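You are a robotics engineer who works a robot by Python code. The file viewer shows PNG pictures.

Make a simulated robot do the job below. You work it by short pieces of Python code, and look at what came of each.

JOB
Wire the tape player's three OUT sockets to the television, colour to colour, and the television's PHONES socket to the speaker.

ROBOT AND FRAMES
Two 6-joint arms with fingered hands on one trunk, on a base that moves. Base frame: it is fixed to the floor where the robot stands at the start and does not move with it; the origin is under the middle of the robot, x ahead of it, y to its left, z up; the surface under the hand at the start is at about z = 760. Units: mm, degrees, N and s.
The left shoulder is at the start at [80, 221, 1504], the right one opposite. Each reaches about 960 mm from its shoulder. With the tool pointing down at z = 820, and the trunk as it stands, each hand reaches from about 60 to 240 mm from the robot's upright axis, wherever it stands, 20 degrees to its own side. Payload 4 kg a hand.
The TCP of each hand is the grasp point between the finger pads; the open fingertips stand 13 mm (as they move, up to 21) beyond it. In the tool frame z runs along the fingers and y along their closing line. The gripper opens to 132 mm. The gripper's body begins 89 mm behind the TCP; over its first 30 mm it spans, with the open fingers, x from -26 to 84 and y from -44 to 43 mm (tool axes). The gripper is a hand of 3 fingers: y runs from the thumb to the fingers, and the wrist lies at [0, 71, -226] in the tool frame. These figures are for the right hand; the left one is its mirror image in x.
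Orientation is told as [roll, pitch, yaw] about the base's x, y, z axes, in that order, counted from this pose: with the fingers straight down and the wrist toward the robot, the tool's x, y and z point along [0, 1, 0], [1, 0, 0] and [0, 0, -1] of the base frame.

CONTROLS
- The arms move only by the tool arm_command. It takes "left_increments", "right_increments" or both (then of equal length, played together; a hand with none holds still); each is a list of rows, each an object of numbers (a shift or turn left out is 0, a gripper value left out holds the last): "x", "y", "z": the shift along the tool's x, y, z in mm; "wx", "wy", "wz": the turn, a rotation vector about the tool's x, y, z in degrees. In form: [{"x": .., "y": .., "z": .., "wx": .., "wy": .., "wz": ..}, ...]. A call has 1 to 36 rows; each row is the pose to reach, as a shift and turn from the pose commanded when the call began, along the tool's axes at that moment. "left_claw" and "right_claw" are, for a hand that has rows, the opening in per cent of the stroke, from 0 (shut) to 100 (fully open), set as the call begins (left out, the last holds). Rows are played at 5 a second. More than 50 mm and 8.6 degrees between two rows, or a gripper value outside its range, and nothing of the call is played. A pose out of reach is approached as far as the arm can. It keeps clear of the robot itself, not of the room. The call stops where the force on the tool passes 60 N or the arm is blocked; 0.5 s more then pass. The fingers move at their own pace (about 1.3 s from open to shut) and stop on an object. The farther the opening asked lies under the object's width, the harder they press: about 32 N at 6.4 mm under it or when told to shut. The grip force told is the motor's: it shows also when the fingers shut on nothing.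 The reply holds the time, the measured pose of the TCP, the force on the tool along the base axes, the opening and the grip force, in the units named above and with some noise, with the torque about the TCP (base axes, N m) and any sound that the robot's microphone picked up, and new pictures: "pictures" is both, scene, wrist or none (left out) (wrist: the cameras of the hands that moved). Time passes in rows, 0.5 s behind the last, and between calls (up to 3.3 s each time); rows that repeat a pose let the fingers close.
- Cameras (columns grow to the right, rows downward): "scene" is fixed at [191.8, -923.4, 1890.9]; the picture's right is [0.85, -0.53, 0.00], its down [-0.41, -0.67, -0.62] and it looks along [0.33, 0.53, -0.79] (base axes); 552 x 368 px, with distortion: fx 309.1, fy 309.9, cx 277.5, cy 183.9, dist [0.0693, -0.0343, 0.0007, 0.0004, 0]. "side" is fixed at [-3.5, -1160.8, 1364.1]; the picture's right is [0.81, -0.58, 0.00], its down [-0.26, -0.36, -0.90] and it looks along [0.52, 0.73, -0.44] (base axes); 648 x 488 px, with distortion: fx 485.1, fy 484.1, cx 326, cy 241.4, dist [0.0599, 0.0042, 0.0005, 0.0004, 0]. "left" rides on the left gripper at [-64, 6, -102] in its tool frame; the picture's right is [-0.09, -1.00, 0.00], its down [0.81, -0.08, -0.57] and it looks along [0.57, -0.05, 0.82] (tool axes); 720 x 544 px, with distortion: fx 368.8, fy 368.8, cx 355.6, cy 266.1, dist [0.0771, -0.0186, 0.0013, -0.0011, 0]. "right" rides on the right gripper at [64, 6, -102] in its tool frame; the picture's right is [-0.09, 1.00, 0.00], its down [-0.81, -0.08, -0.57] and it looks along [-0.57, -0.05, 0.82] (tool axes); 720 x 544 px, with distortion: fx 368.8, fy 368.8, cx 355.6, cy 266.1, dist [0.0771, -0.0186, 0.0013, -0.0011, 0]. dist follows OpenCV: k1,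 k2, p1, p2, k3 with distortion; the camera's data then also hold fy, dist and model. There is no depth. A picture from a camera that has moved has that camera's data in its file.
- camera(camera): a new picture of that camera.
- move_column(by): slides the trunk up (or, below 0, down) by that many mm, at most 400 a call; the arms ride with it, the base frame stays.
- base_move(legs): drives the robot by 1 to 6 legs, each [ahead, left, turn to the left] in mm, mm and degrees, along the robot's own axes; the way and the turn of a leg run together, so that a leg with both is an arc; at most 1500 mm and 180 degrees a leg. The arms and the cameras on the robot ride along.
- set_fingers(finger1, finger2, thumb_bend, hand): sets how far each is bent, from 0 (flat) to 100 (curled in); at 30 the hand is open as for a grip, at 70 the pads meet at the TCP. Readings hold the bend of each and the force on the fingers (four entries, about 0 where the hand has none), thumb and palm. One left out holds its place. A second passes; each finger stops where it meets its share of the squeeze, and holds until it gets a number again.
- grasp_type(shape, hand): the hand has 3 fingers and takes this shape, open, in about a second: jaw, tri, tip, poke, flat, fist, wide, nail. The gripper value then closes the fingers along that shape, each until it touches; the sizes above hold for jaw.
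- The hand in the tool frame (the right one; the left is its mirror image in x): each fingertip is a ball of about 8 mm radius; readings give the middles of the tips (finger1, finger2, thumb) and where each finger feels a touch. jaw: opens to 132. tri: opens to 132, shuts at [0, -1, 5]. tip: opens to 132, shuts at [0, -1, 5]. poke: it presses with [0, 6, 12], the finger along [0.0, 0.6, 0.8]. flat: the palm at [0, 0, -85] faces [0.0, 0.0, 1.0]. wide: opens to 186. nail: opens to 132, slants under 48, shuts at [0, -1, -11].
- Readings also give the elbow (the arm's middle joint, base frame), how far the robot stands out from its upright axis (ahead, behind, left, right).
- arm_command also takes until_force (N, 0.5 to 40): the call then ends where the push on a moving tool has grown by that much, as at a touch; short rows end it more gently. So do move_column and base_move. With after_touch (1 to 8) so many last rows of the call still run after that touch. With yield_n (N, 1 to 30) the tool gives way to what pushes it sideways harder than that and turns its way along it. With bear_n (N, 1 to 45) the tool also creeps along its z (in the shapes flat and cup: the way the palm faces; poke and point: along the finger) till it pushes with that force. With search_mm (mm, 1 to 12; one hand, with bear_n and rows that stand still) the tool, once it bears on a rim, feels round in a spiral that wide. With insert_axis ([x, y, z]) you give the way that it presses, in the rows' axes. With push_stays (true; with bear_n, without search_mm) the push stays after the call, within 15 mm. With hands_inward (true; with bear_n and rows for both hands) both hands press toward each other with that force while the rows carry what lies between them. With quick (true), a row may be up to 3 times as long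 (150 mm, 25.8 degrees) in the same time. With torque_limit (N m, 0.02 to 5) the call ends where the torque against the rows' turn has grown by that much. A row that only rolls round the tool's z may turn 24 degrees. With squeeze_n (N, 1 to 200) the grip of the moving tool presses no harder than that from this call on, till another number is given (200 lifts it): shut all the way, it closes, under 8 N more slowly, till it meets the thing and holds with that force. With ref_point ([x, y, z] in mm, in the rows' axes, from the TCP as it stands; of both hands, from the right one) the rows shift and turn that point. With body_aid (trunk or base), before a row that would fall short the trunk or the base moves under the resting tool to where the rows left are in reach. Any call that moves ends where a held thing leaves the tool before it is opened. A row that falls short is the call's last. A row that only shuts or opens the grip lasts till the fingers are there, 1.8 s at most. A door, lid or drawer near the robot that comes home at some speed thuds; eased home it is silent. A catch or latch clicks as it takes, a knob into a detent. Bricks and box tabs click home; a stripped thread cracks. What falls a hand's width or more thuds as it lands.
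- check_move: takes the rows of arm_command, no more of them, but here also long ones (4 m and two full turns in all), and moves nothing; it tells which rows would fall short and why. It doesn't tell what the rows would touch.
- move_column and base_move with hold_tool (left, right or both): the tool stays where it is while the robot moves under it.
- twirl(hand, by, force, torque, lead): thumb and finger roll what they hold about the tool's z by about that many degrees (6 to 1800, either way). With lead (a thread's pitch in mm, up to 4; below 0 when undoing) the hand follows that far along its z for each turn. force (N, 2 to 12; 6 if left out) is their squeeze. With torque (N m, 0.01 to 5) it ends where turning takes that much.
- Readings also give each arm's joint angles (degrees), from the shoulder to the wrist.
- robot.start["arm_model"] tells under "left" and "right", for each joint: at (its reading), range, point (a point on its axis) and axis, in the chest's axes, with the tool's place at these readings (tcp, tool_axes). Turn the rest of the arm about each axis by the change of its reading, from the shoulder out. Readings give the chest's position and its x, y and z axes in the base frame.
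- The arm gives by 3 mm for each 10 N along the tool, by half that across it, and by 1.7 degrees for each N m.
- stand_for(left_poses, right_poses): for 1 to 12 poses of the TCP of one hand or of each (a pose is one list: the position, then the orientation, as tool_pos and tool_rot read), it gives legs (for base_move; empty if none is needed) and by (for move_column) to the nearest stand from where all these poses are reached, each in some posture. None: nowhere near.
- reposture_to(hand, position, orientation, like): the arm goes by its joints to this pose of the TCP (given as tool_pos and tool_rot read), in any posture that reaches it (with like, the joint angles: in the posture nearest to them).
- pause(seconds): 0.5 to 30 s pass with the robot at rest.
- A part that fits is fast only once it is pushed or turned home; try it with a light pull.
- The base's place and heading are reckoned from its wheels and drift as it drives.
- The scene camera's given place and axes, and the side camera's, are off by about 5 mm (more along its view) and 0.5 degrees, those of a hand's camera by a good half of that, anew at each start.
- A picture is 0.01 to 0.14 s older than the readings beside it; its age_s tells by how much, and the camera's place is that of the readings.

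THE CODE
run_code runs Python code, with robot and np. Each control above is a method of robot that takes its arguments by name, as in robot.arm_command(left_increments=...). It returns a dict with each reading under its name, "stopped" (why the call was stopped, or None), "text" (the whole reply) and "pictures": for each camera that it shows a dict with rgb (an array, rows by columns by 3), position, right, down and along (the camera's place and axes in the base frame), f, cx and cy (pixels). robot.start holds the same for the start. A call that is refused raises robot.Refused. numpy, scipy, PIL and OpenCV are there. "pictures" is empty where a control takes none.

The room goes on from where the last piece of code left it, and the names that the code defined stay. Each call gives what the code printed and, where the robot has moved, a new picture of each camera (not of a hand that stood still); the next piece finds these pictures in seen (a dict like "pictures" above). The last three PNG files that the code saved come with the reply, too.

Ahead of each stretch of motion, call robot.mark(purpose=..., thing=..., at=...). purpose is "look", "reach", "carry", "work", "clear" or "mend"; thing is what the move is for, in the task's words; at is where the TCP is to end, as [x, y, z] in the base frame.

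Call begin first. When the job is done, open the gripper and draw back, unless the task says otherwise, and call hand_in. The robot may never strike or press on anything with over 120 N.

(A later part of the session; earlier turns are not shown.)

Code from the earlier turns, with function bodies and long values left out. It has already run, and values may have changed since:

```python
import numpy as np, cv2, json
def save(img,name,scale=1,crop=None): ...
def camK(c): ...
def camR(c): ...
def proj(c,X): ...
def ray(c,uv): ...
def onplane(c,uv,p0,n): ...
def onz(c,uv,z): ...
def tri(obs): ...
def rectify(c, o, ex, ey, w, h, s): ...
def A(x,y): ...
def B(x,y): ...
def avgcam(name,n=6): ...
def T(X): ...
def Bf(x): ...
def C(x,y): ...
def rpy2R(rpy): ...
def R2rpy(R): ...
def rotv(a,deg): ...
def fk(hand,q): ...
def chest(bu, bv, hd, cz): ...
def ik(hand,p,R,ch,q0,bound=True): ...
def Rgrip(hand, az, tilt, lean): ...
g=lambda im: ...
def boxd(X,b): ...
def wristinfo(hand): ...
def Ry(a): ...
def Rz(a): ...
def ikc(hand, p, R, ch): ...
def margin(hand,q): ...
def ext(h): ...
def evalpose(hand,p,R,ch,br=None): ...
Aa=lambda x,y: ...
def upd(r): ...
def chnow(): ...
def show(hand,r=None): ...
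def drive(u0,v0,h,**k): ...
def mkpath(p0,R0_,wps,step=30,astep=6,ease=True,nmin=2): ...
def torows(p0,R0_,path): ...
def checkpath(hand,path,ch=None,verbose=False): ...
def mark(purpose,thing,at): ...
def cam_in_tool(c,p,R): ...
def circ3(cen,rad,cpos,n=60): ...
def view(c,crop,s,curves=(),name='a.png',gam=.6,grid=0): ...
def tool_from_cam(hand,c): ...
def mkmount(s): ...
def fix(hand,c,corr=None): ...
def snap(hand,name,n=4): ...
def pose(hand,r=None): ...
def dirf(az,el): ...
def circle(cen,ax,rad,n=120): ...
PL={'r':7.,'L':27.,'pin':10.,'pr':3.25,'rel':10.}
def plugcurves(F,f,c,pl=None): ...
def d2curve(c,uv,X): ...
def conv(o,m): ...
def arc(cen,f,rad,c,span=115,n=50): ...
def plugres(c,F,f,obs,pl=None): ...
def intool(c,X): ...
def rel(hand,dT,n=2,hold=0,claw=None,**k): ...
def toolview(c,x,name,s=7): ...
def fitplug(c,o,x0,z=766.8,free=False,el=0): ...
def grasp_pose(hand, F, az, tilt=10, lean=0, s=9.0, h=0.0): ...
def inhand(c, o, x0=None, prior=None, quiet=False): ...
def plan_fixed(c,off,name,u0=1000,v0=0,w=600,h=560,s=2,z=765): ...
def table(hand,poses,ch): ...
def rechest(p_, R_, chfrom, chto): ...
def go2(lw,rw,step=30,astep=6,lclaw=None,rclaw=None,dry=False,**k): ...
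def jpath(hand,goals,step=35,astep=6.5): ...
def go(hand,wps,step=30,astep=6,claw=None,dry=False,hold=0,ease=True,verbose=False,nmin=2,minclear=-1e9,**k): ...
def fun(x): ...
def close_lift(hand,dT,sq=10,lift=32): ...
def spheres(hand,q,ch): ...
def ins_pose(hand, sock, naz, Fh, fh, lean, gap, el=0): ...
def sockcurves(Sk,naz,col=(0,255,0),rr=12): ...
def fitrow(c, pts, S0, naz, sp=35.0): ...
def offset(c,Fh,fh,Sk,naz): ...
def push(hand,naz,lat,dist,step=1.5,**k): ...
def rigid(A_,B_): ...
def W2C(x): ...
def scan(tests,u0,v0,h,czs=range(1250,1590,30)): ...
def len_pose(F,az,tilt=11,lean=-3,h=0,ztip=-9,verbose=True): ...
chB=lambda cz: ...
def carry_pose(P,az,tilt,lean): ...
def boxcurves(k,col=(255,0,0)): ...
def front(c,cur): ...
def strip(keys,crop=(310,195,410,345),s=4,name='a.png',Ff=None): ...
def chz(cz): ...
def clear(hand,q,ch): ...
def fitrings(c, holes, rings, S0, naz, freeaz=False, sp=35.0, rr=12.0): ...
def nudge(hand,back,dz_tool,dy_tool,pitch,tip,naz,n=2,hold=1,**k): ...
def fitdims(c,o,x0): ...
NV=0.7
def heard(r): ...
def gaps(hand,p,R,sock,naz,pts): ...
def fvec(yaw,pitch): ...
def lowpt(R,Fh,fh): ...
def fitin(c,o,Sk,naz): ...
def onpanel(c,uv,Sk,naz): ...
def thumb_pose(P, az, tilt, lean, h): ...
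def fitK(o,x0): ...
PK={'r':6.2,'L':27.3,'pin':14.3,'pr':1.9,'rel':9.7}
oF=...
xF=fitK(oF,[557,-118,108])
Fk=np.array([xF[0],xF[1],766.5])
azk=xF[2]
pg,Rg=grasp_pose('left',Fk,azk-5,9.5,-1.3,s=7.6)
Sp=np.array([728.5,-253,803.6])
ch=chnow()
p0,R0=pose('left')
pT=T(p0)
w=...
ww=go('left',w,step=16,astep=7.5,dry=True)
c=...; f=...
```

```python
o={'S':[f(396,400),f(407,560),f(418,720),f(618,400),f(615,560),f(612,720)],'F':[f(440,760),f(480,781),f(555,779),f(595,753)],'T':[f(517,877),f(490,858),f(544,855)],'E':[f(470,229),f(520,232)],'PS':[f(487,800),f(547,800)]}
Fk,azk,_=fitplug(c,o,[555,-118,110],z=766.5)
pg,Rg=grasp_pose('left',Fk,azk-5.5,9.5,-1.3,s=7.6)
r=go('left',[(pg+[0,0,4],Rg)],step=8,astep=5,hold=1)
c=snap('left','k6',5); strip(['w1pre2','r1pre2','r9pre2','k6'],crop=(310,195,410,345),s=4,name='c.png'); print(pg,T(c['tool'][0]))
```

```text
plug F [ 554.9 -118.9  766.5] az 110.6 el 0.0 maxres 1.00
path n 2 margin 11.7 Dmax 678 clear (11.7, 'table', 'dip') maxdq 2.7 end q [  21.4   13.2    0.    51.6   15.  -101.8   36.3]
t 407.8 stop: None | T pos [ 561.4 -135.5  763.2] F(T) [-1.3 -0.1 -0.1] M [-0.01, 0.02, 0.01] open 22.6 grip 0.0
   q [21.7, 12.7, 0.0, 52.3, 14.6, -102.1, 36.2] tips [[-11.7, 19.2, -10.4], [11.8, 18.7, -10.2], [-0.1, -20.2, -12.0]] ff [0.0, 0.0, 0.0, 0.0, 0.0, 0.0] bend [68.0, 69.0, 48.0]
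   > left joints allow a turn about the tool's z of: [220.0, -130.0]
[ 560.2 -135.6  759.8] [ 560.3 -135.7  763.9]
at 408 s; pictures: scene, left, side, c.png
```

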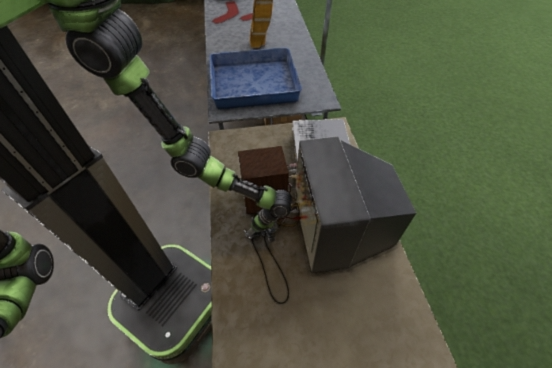

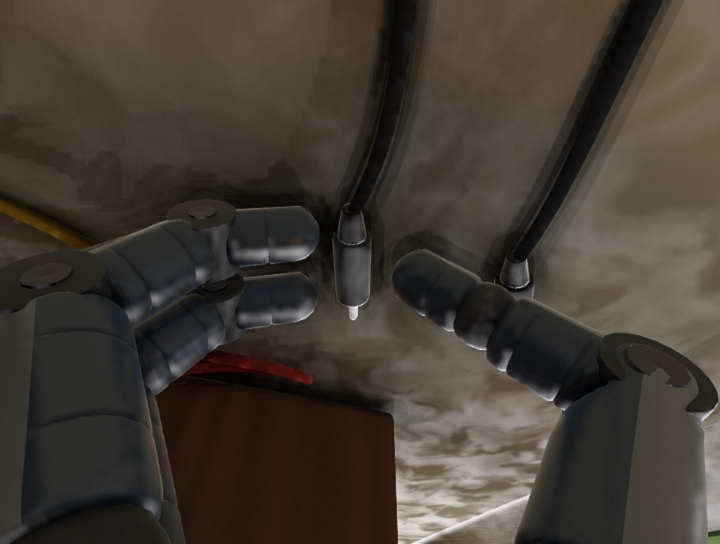

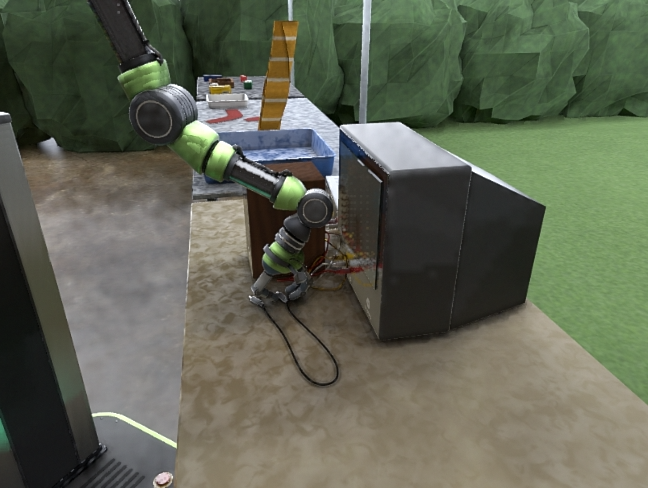

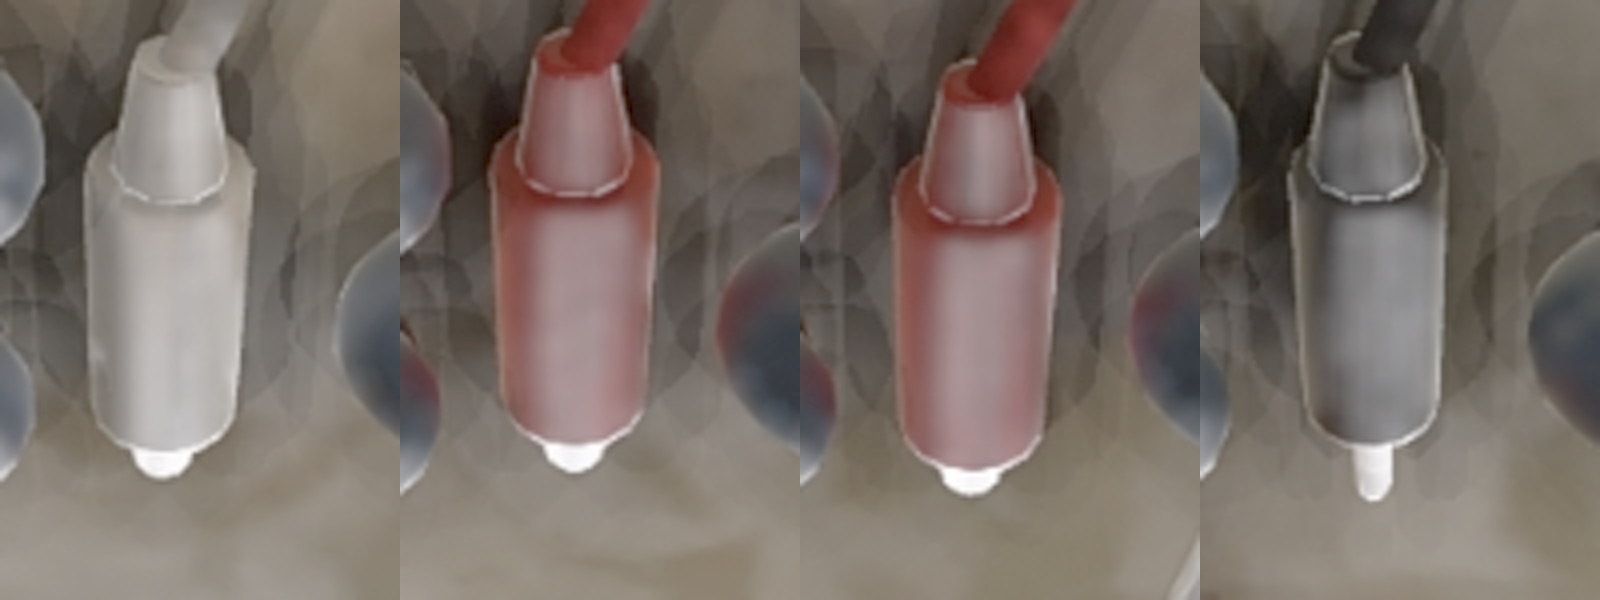

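```python
r=close_lift('left',T(dirf(azk,0))*0.3+[0,0,-3.7],sq=10)
mark('carry','black plug to the PHONES socket',[692,-251,799])
r=rel('left',[3,-6,22],n=3,hold=1)
c=snap('left','k7',6); f=view(c,(300,190,420,340),7,gam=.45)
strip(['w_lift2','r1lift','r9lift','k7'],crop=(310,195,410,345),s=4,name='c.png')
```

```text
t 408.7 stop: None | T pos [ 561.  -133.7  758.3] F(T) [-1.2 -0.8  5.5] M [-0.03, 0.03, 0.0] open 23.0 grip 0.1
   q [21.9, 13.3, 0.0, 50.7, 14.5, -101.2, 35.7] tips [[-12.6, 18.6, -11.5], [11.8, 18.7, -10.2], [-0.1, -20.2, -12.0]] ff [1.8, 0.0, 0.1, 0.0, 3.5, 0.1] bend [69.0, 69.0, 48.0]
   > left_mean force: [-0.47, 0.34, 4.61]
   > left_touch: [[-15.9, 13.3, -3.0], -, [-5.5, -18.5, -1.7]]
   > right_mean force: [0.08, -0.11, 0.16]
   > left joints allow a turn about the tool's z of: [220.0, -130.0]
t 410.2 stop: None | T pos [ 561.3 -133.9  757.9] F(T) [ 0.5 -0.2  0.7] M [-0.02, -0.02, 0.01] open 6.2 grip 10.1
   q [21.8, 13.2, 0.0, 50.8, 14.5, -101.1, 35.9] tips [[-12.0, 10.8, -10.3], [12.1, 10.9, -11.3], [-0.6, -11.2, -13.6]] ff [4.0, 4.0, 0.0, 0.0, 7.3, 0.0] bend [73.0, 73.0, 56.0]
   > left_mean force: [0.01, -0.19, 2.49]
   > left_touch: [[-10.8, 5.0, -9.1], [10.0, 4.8, -7.0], [-0.5, -5.4, -9.6]]
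   > right_mean force: [0.06, 0.03, 0.08]
   > left joints allow a turn about the tool's z of: [220.0, -130.0]
t 411.5 stop: None | T pos [ 563.4 -139.9  780.8] F(T) [-0.1 -0.  -0.5] M [0.01, -0.01, -0.03] open 5.8 grip 10.3
   q [21.1, 11.6, 0.0, 57.2, 15.2, -105.6, 37.7] tips [[-12.0, 10.8, -10.3], [12.1, 10.9, -11.3], [-0.6, -11.2, -13.6]] ff [3.6, 3.8, 0.0, 0.1, 7.3, 0.1] bend [73.0, 73.0, 56.0]
   > left_touch: [[-9.7, 4.9, -9.8], [8.6, 5.5, -6.1], [-0.1, -5.0, -10.4]]
   > left joints allow a turn about the tool's z of: [220.0, -130.0]
at 412 s; pictures: scene, left, side, a.png, c.png
```

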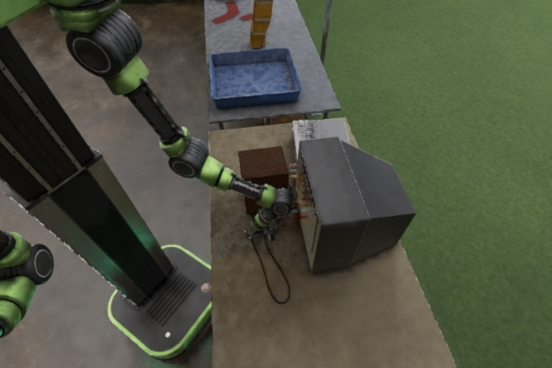

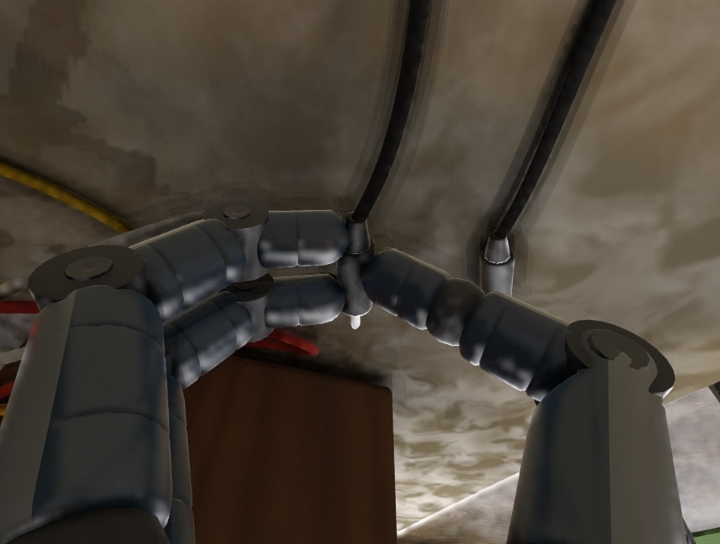

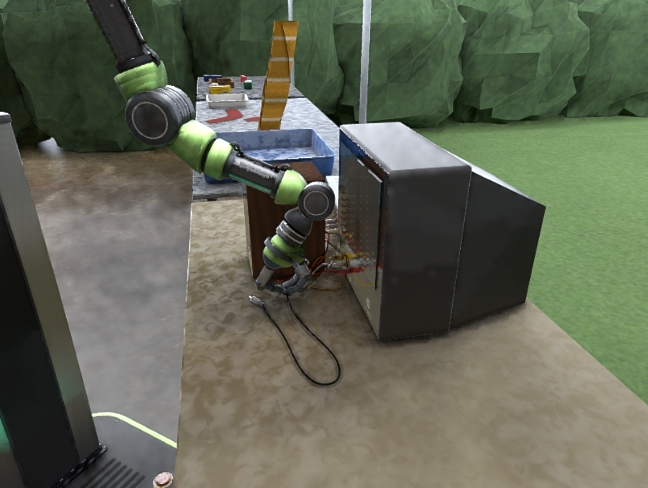

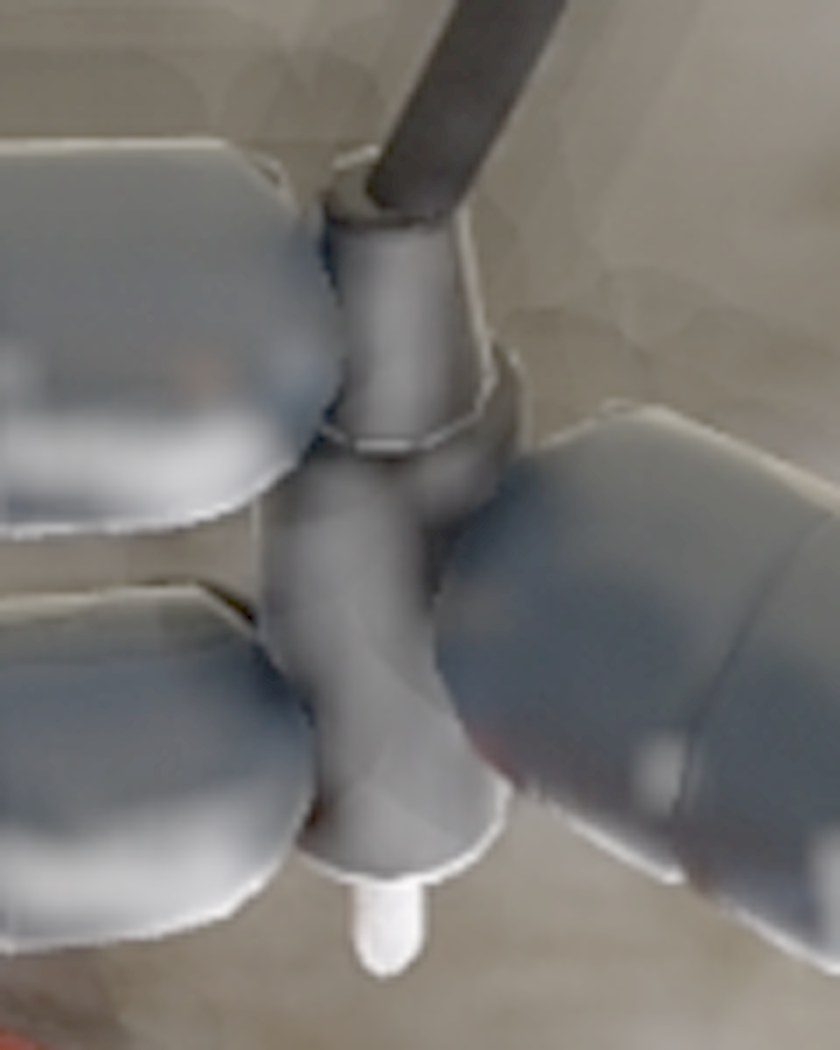

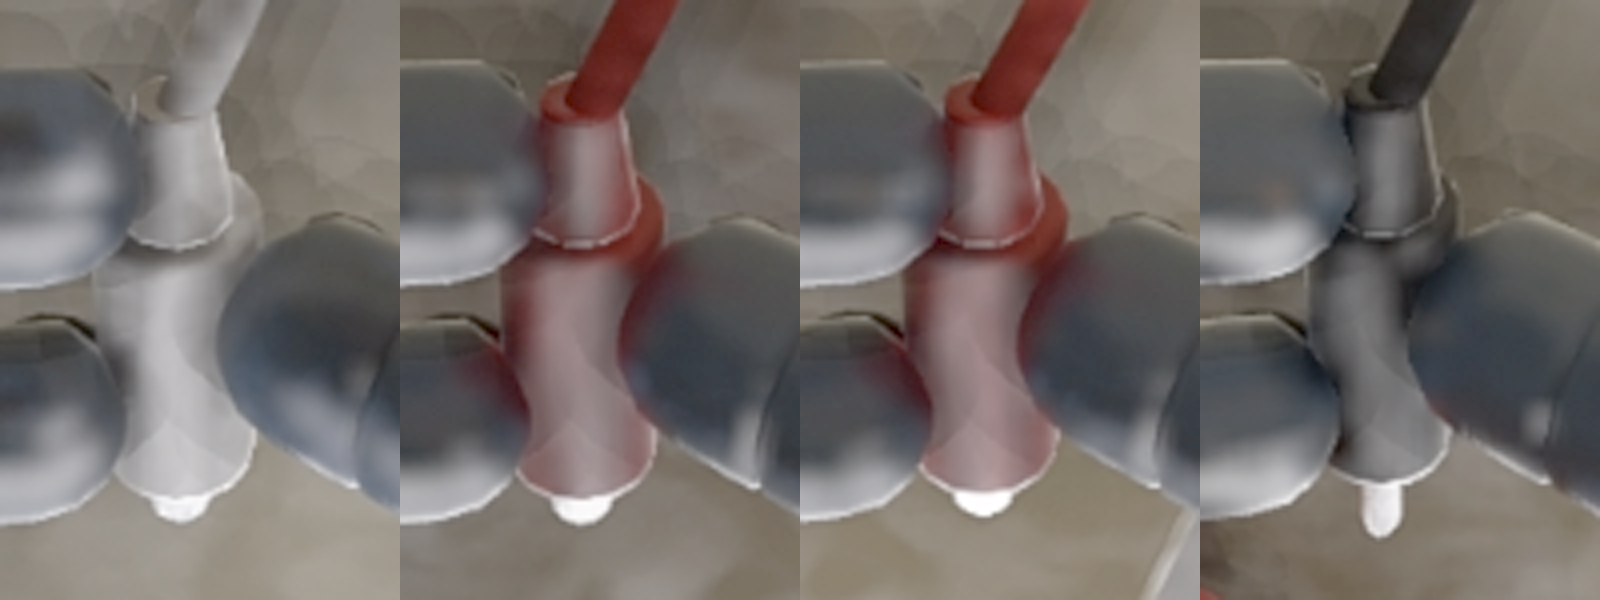

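```python
PL.update({'r':6.05,'L':27.1,'pin':14.2,'pr':1.8,'rel':10.0})
o={'S':[f(256,530),f(260,600),f(526,410),f(524,440),f(506,790)],'F':[f(305,852),f(345,876),f(435,877),f(485,845)],'T':[f(388,976),f(358,952),f(420,950)],'PS':[f(354,900),f(424,900)],'B':[f(500,345),f(520,375)],'E':[f(365,226),f(410,226),f(326,195)]}
Fh,fh=inhand(c,o,prior=(-6.5,.7,9.5,2))
view(c,(300,190,420,340),7,plugcurves(c['tool'][0]+c['tool'][1]@Fh,c['tool'][1]@fh,c),name='b.png',gam=.45)
pi_,Ri=ins_pose('left',Sp,NV,Fh,fh,4,34); pe=pi_+[0,0,68]; print(pi_)
wps=[(np.array([580,-168,812]),Rgrip('left',88,8,-12)),(np.array([615,-210,845]),Rgrip('left',50,8,-16)),(np.array([650,-240,862]),Rgrip('left',15,9,-5)),(pe,Ri)]
w=go('left',wps,step=24,astep=6.5,dry=True)
if w[0]>1.5 and w[1]<712:
    r=go('left',wps,step=24,astep=6.5,minclear=10); print(heard(r))
    r=upd(robot.move_column(by=-68)); show('left'); print(r['chest position'])
    c=snap('left','k8',6); f=view(c,(270,190,450,440),5,plugcurves(c['tool'][0]+c['tool'][1]@Fh,c['tool'][1]@fh,c),gam=.5)
```

```text
in hand F [19.9 -1.7 -2.7] yaw -5.2 pitch 7.2 zc -5.2 sd [0.4 0.1 0.4 0.1 0.4] maxres 1.69 tip [29.8 -2.6 -1.4]
[ 675.  -253.2  798.4]
path n 20 margin 7.1 Dmax 675 clear (32.2, 'tv', 'dip') maxdq 5.9 end q [  2.2  24.2   0.   53.1 -39.3 -98.5 -52. ]
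path n 20 margin 7.1 Dmax 675 clear (32.2, 'tv', 'dip') maxdq 5.9 end q [  2.2  24.2   0.   53.1 -39.3 -98.5 -52. ]
t 416.0 stop: None | T pos [ 674.4 -249.8  866.2] F(T) [-0.7  0.6 -0.5] M [0.01, 0.01, 0.02] open 6.0 grip 9.8
   q [2.7, 22.5, 0.0, 56.3, -39.1, -99.0, -53.0] tips [[-12.0, 10.8, -10.3], [12.1, 10.9, -11.3], [-0.6, -11.2, -13.6]] ff [4.5, 4.2, 0.0, 0.0, 8.4, 0.0] bend [73.0, 74.0, 56.0]
   > left_touch: [[-9.5, 4.8, -8.4], [9.5, 5.1, -5.6], [0.2, -5.1, -9.6]]
   > left joints allow a turn about the tool's z of: [110.0, -230.0]
[]
t 417.4 stop: None | T pos [ 676.4 -250.9  799.5] F(T) [-0.2 -0.1 -0.4] M [0.04, 0.02, -0.02] open 6.0 grip 10.6
   q [2.7, 22.6, 0.0, 55.7, -39.0, -98.7, -52.8] tips [[-11.9, 9.7, -12.3], [12.1, 10.9, -11.3], [-0.6, -11.2, -13.6]] ff [4.5, 4.4, 0.1, 0.0, 8.4, 0.0] bend [73.0, 73.0, 56.0]
   > left_touch: [[-9.3, 5.3, -8.4], [9.2, 4.9, -5.3], [-0.6, -5.0, -10.1]]
[-16.5, -139.3, 1457.2]
at 417 s; pictures: scene, right, left, side, b.png, a.png
```

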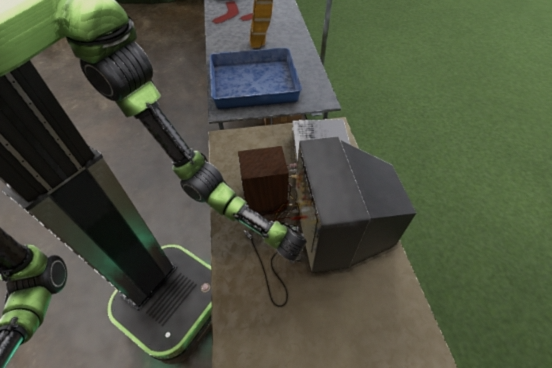

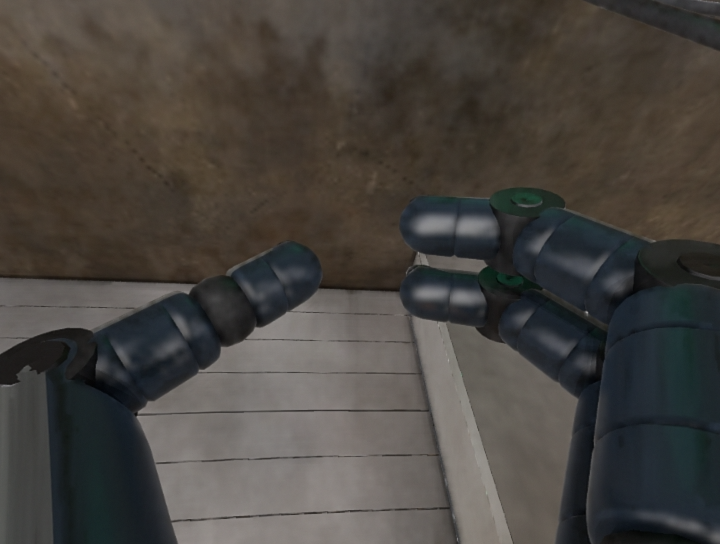

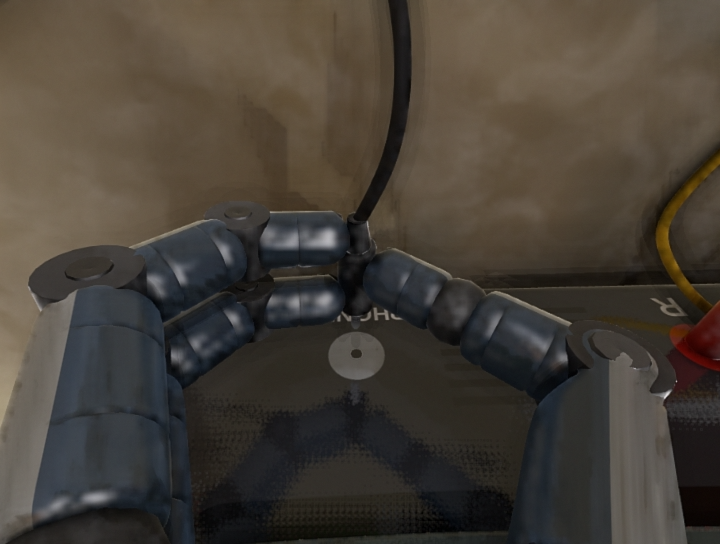

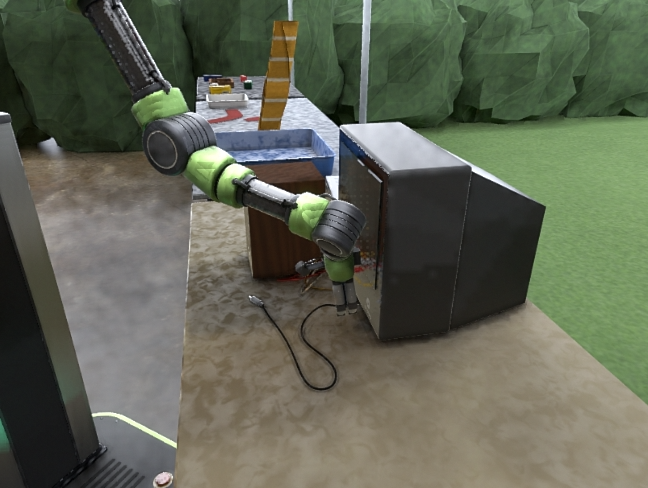

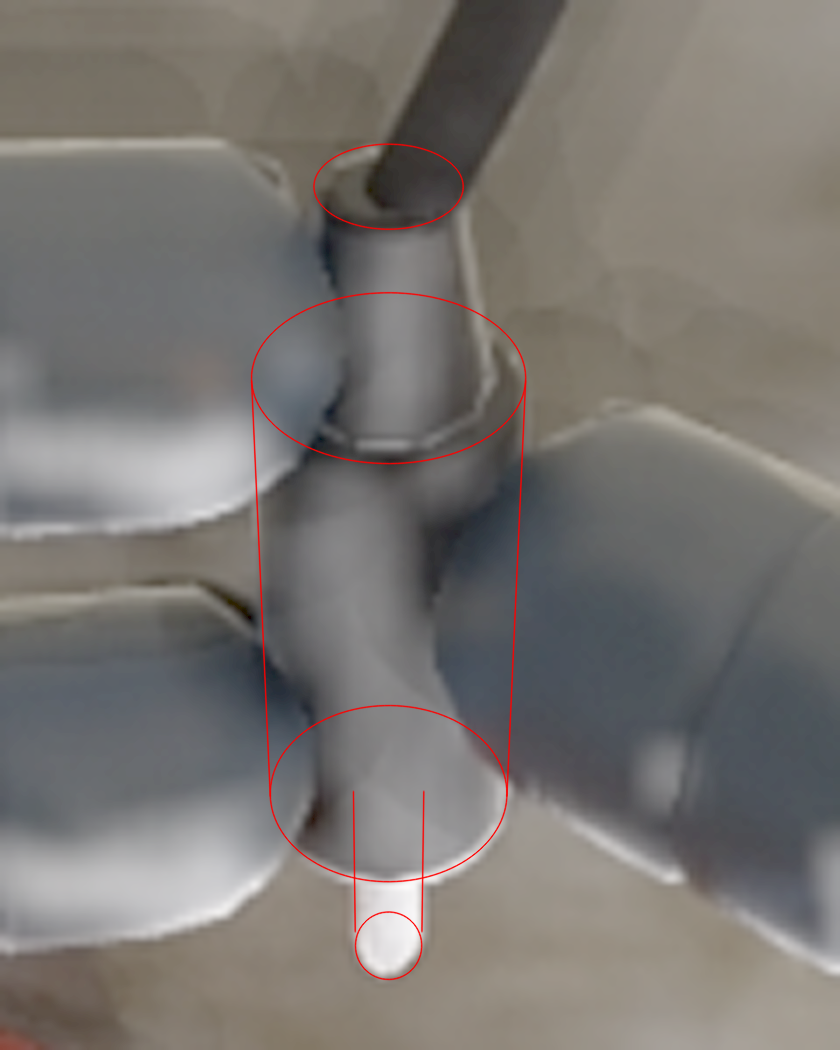

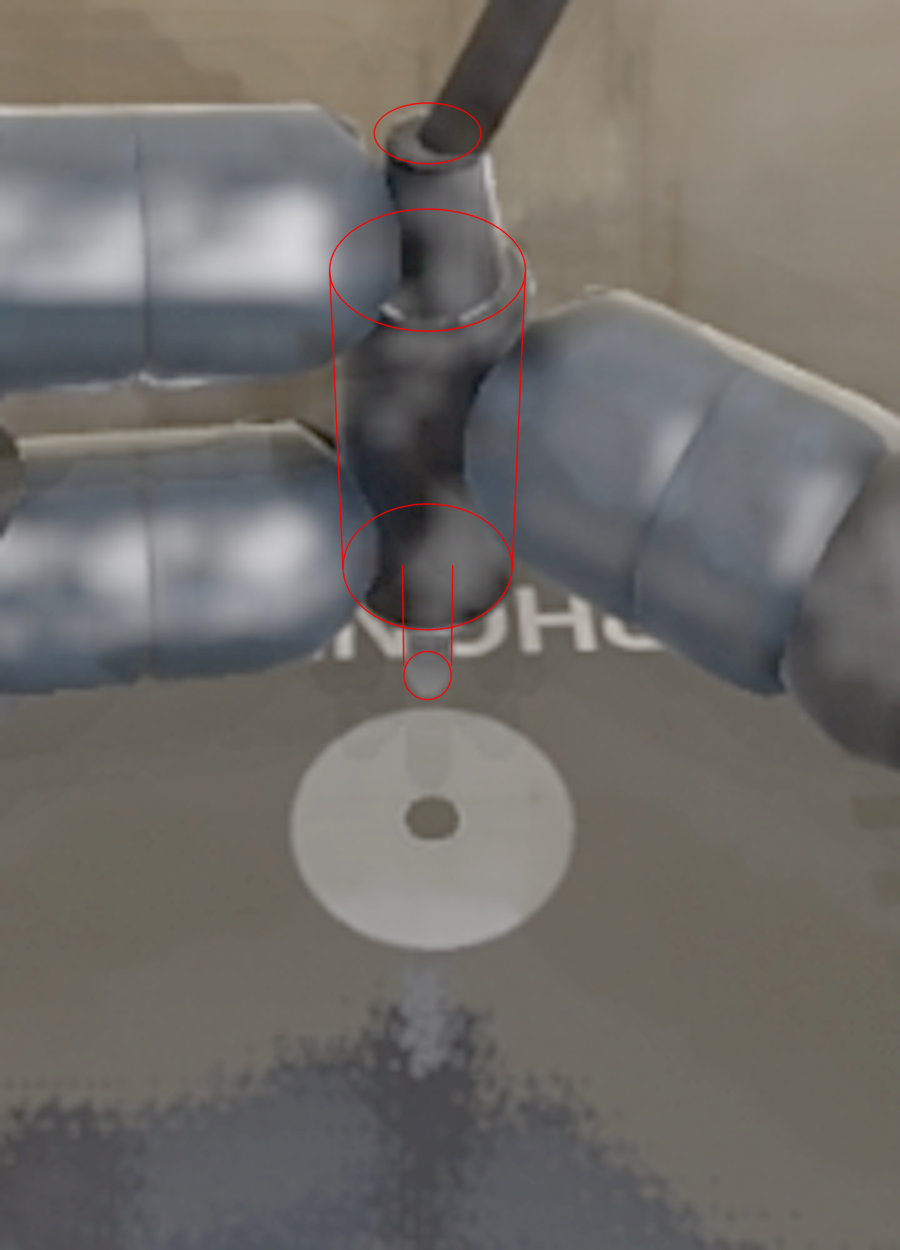

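```python
holes={0:f(432,818)}
rings={0:[f(290,828),f(310,765),f(360,722),f(432,707),f(505,722),f(555,765),f(575,828),f(555,892),f(505,934),f(432,950),f(360,934),f(310,892)]}
Sk=fitrings(c,holes,rings,Sp,NV); fitrings(c,holes,rings,Sp,NV,freeaz=True)
print('red socket on that plane',onpanel(c,(697,347),Sk,NV))
f=view(c,(300,190,420,340),7,gam=.45)
```

```text
socket [ 728.6 -250.   804.1] res [0.1, 0.5, 0.1, 0.1, -0.1, 0.3, -0.1, -0.0, 0.1, -0.1, -0.1, 0.0, -0.1, -0.1]
socket [ 728.7 -250.   804.1    0.9] res [0.1, 0.5, 0.1, 0.0, -0.1, 0.3, -0.1, 0.0, 0.1, -0.1, -0.1, 0.0, -0.1, -0.1]
red socket on that plane [ 726.9 -108.7  804.4]
at 417 s; pictures: a.png
```

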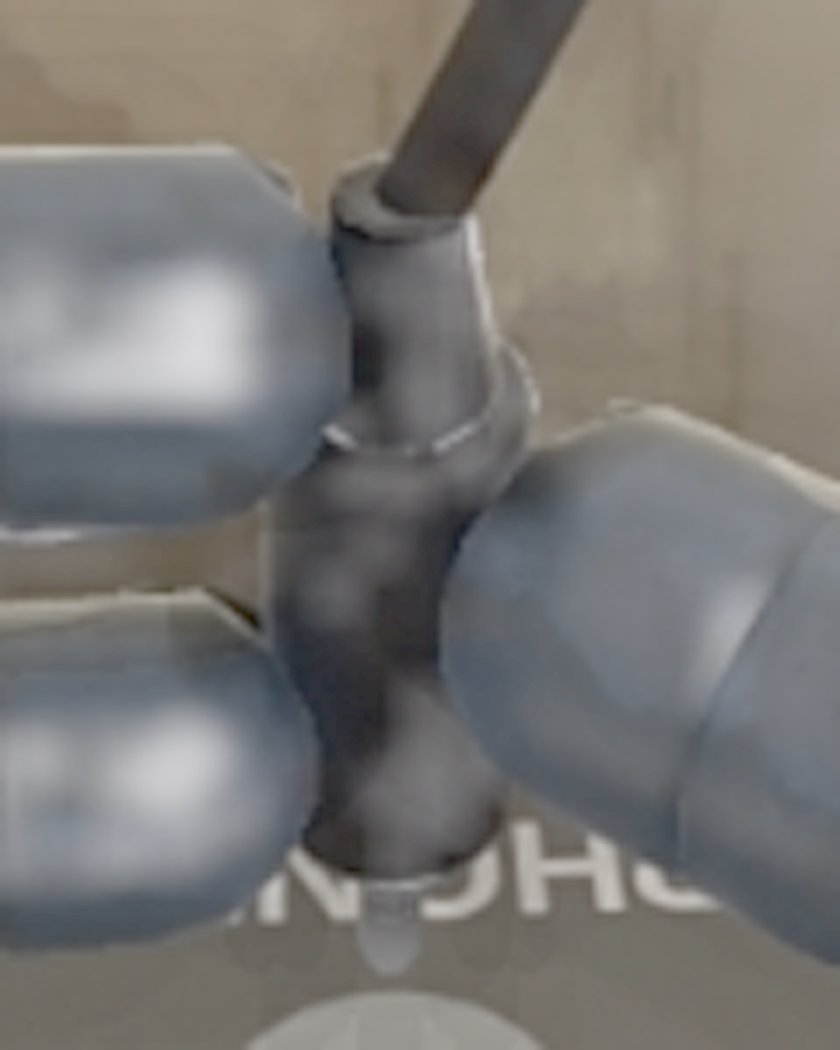

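```python
o={'S':[f(264,530),f(266,600),f(539,405),f(534,440),f(508,790)],'F':[f(308,850),f(345,875),f(435,875),f(485,843)],'T':[f(390,976),f(361,952),f(420,950)],'PS':[f(358,925),f(423,925)],'B':[f(512,348),f(533,380)],'E':[f(372,238),f(417,238),f(333,205)]}
Fh,fh=inhand(c,o,prior=(-6,.7,9.5,2))
d=offset(c,Fh,fh,Sk,NV); Sp=Sk
def mirror(c,Fh,fh,Sk,naz):
    n=dirf(naz,0); Fw=c['tool'][0]+c['tool'][1]@Fh; fw=c['tool'][1]@fh
    Fm=Fw-2*n*((Fw-Bf(Sk))@n); fm=fw-2*n*(fw@n)
    return plugcurves(Fw,fw,c)+[(circle(Bf(Sk),n,12),(0,255,0)),(circle(Bf(Sk),n,2.3),(0,255,0))]+[(x,(255,255,0)) for x,_ in plugcurves(Fm,fm,c)]
view(c,(270,190,450,440),5,mirror(c,Fh,fh,Sk,NV),name='b.png',gam=.5)
pi_,Ri=ins_pose('left',Sp,NV,Fh,fh,4,18.2); print(pi_)
r=go('left',[(pi_,Ri)],step=6,astep=3,hold=1); print(heard(r))
c=snap('left','k9',8); f=view(c,(300,260,410,400),8,gam=.5)
```

```text
in hand F [20.2 -1.9 -2.2] yaw -4.6 pitch 8.3 zc -5.2 sd [0.4 0.1 0.4 0.1 0.4] maxres 1.07 tip [30.1 -2.7 -0.8]
tip rel socket: along -18.8 left -0.5 up 0.8 | axis yaw -0.4 pitch -1.0
[ 690.7 -250.4  798.9]
path n 5 margin 16.9 Dmax 682 clear (16.5, 'tv', 'dip') maxdq 2.0 end q [  3.3  25.9   0.   49.9 -39.9 -96.5 -50.8]
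t 419.4 stop: None | T pos [ 691.4 -250.4  798.5] F(T) [-0.1  0.4 -0.2] M [-0.03, 0.02, 0.01] open 6.0 grip 9.6
   q [3.4, 25.0, 0.0, 51.6, -39.8, -96.8, -51.3] tips [[-11.9, 9.7, -12.3], [12.1, 10.9, -11.3], [-0.6, -11.2, -13.6]] ff [4.5, 4.3, 0.1, 0.0, 8.5, 0.0] bend [73.0, 73.0, 56.0]
   > left_touch: [[-9.0, 6.0, -7.5], [8.8, 4.8, -5.7], [0.6, -5.3, -10.4]]
   > left joints allow a turn about the tool's z of: [110.0, -230.0]
[]
at 419 s; pictures: scene, left, side, b.png, a.png
```

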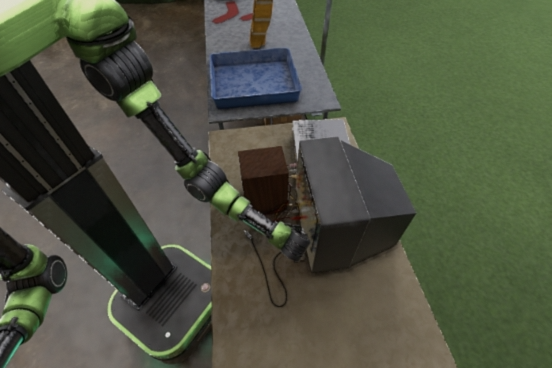

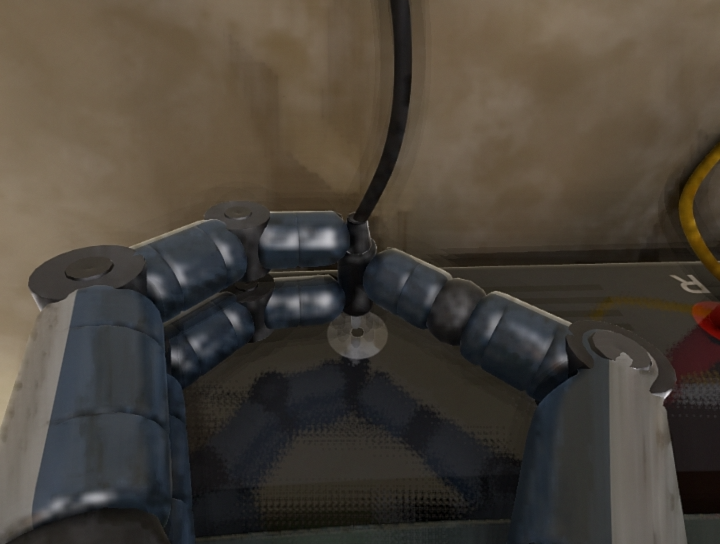

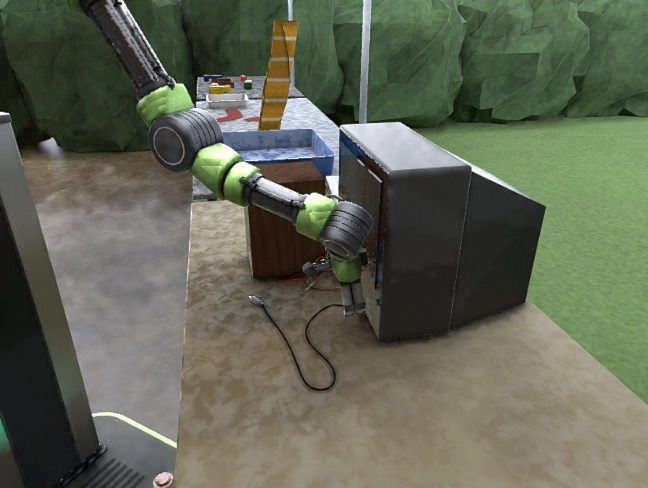

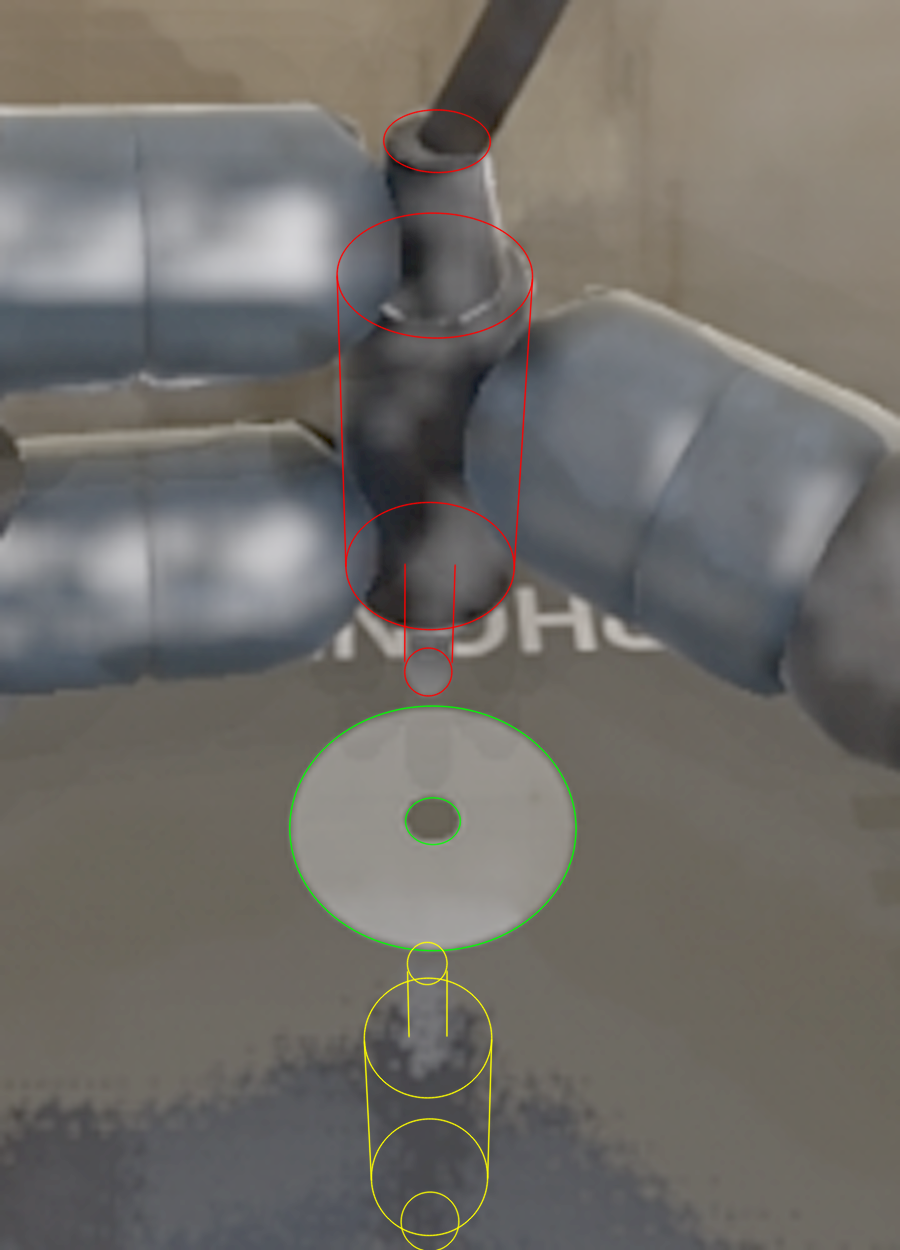

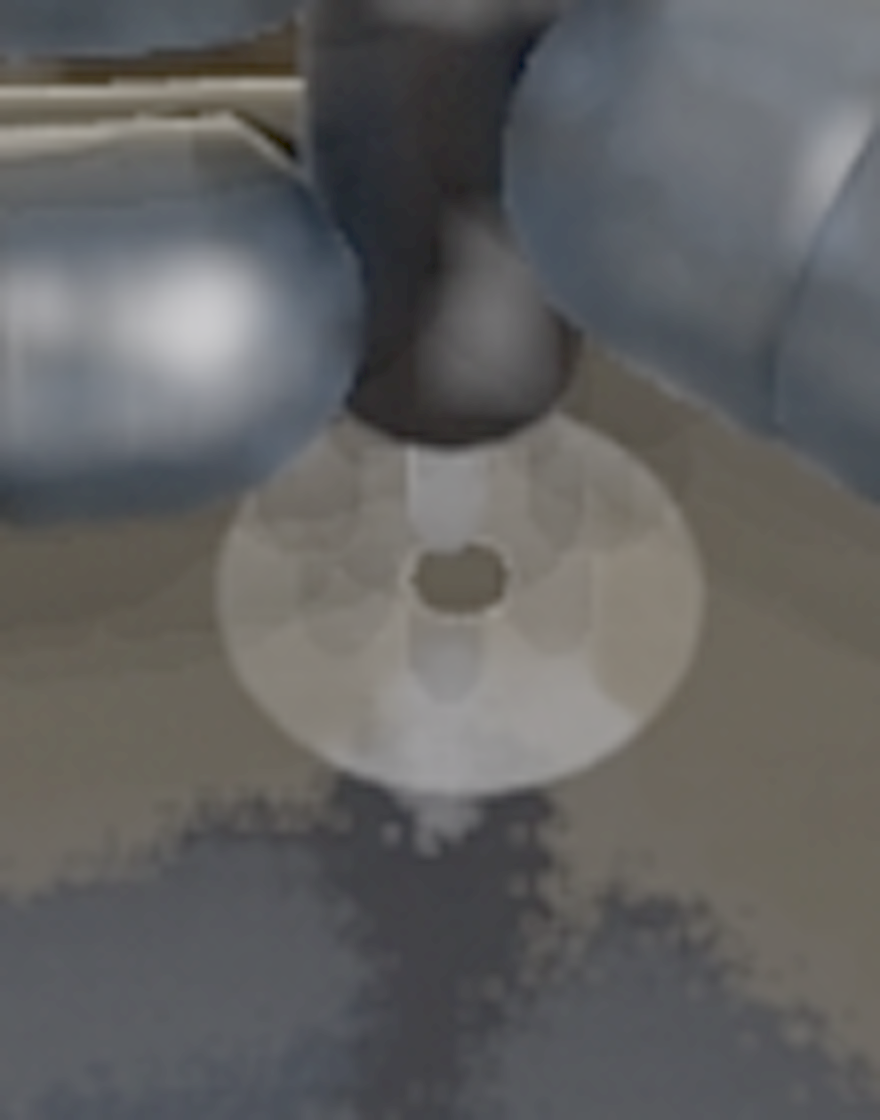

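```python
holes={0:f(461,579)}
rings={0:[f(216,595),f(228,530),f(252,490),f(240,680),f(310,757),f(390,790),f(460,797),f(540,787),f(620,750),f(685,675),f(706,595),f(690,520),f(640,455),f(585,420)]}
Sk=fitrings(c,holes,rings,Sp,NV)
d=offset(c,Fh,fh,Sk,NV)
view(c,(300,260,410,400),8,mirror(c,Fh,fh,Sk,NV),name='b.png',gam=.5)
```

```text
socket [ 727.9 -249.1  804.8] res [0.0, 0.4, 0.2, 0.1, 0.3, 0.1, -0.4, -0.3, -0.0, -0.0, 0.1, 0.4, 0.2, -0.1, -0.2, -0.2]
tip rel socket: along -3.2 left -0.8 up -0.3 | axis yaw -0.0 pitch 0.0
at 419 s; pictures: b.png
```

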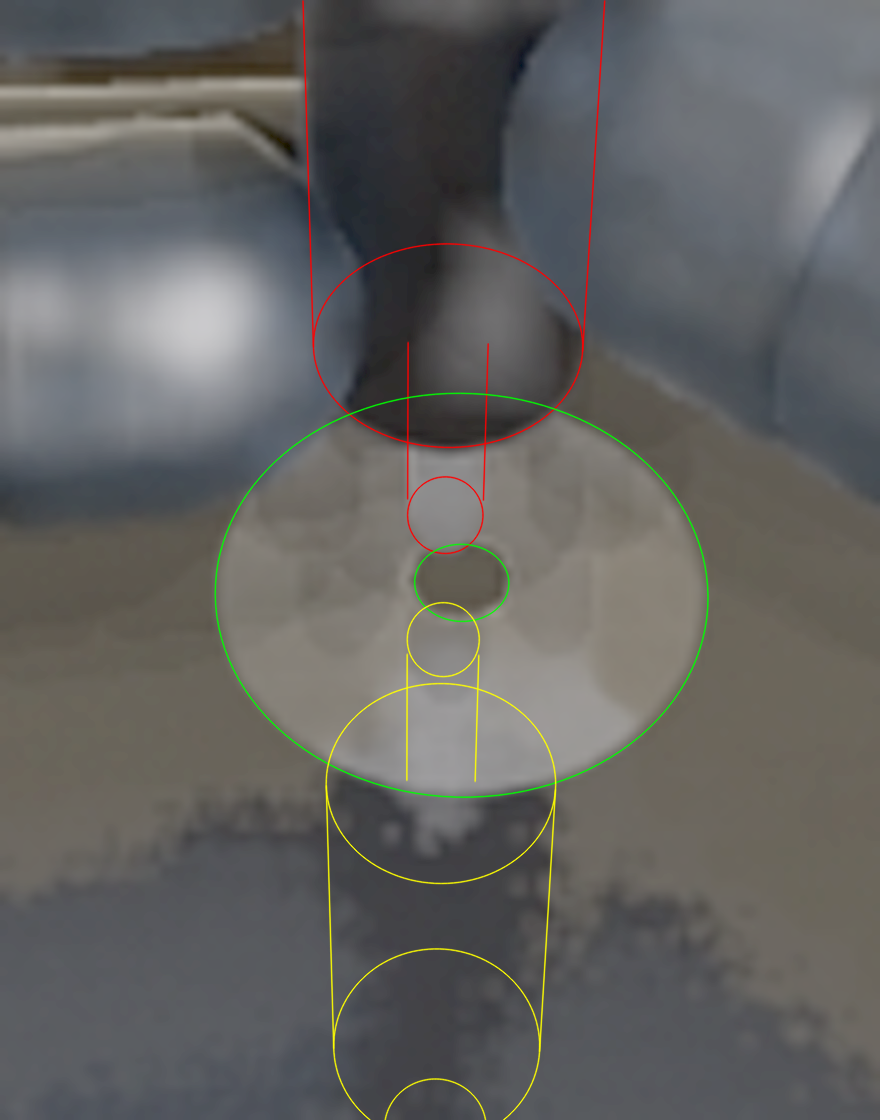

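```python
Sp=Sk
mark('work','black plug into the PHONES socket',T(c['tool'][0])+np.array([17.5,1,0]))
r=push('left',NV,(0.7,-0.1),19,step=1.3,until_force=3.5)
print(heard(r))
c=snap('left','k10',8); f=view(c,(300,190,420,380),6,mirror(c,Fh,fh,Sk,NV)[:8],gam=.45); offset(c,Fh,fh,Sk,NV)
```

```text
t 422.2 stop: stopped in row 12 (left hand): the force on the tool changed by as much as was asked; the commanded pose now lies on the row's line, as far along as the tool got | T pos [ 699.7 -249.   797.4] F(T) [ 1.2 -0.3  0.7] M [-0.08, -0.01, -0.03] open 6.2 grip 10.6
   q [4.1, 26.5, 0.0, 49.2, -40.0, -95.6, -51.2] tips [[-11.9, 9.7, -12.3], [12.1, 10.9, -11.3], [-0.6, -11.2, -13.6]] ff [4.6, 5.2, 0.1, 0.0, 8.5, 0.0] bend [74.0, 74.0, 56.0]
   > left_touch: [[-7.8, 4.2, -7.3], [7.6, 5.1, -5.4], [-0.1, -4.3, -10.3]]
   > left joints allow a turn about the tool's z of: [110.0, -240.0]
   > stopped in row 12 (left hand): the force on the tool changed by as much as was asked; the commanded pose now lies on the row's line, as far along as the tool got
[]
tip rel socket: along 5.8 left -0.4 up -0.2 | axis yaw -0.1 pitch 0.1
at 422 s; pictures: scene, left, side, a.png
```

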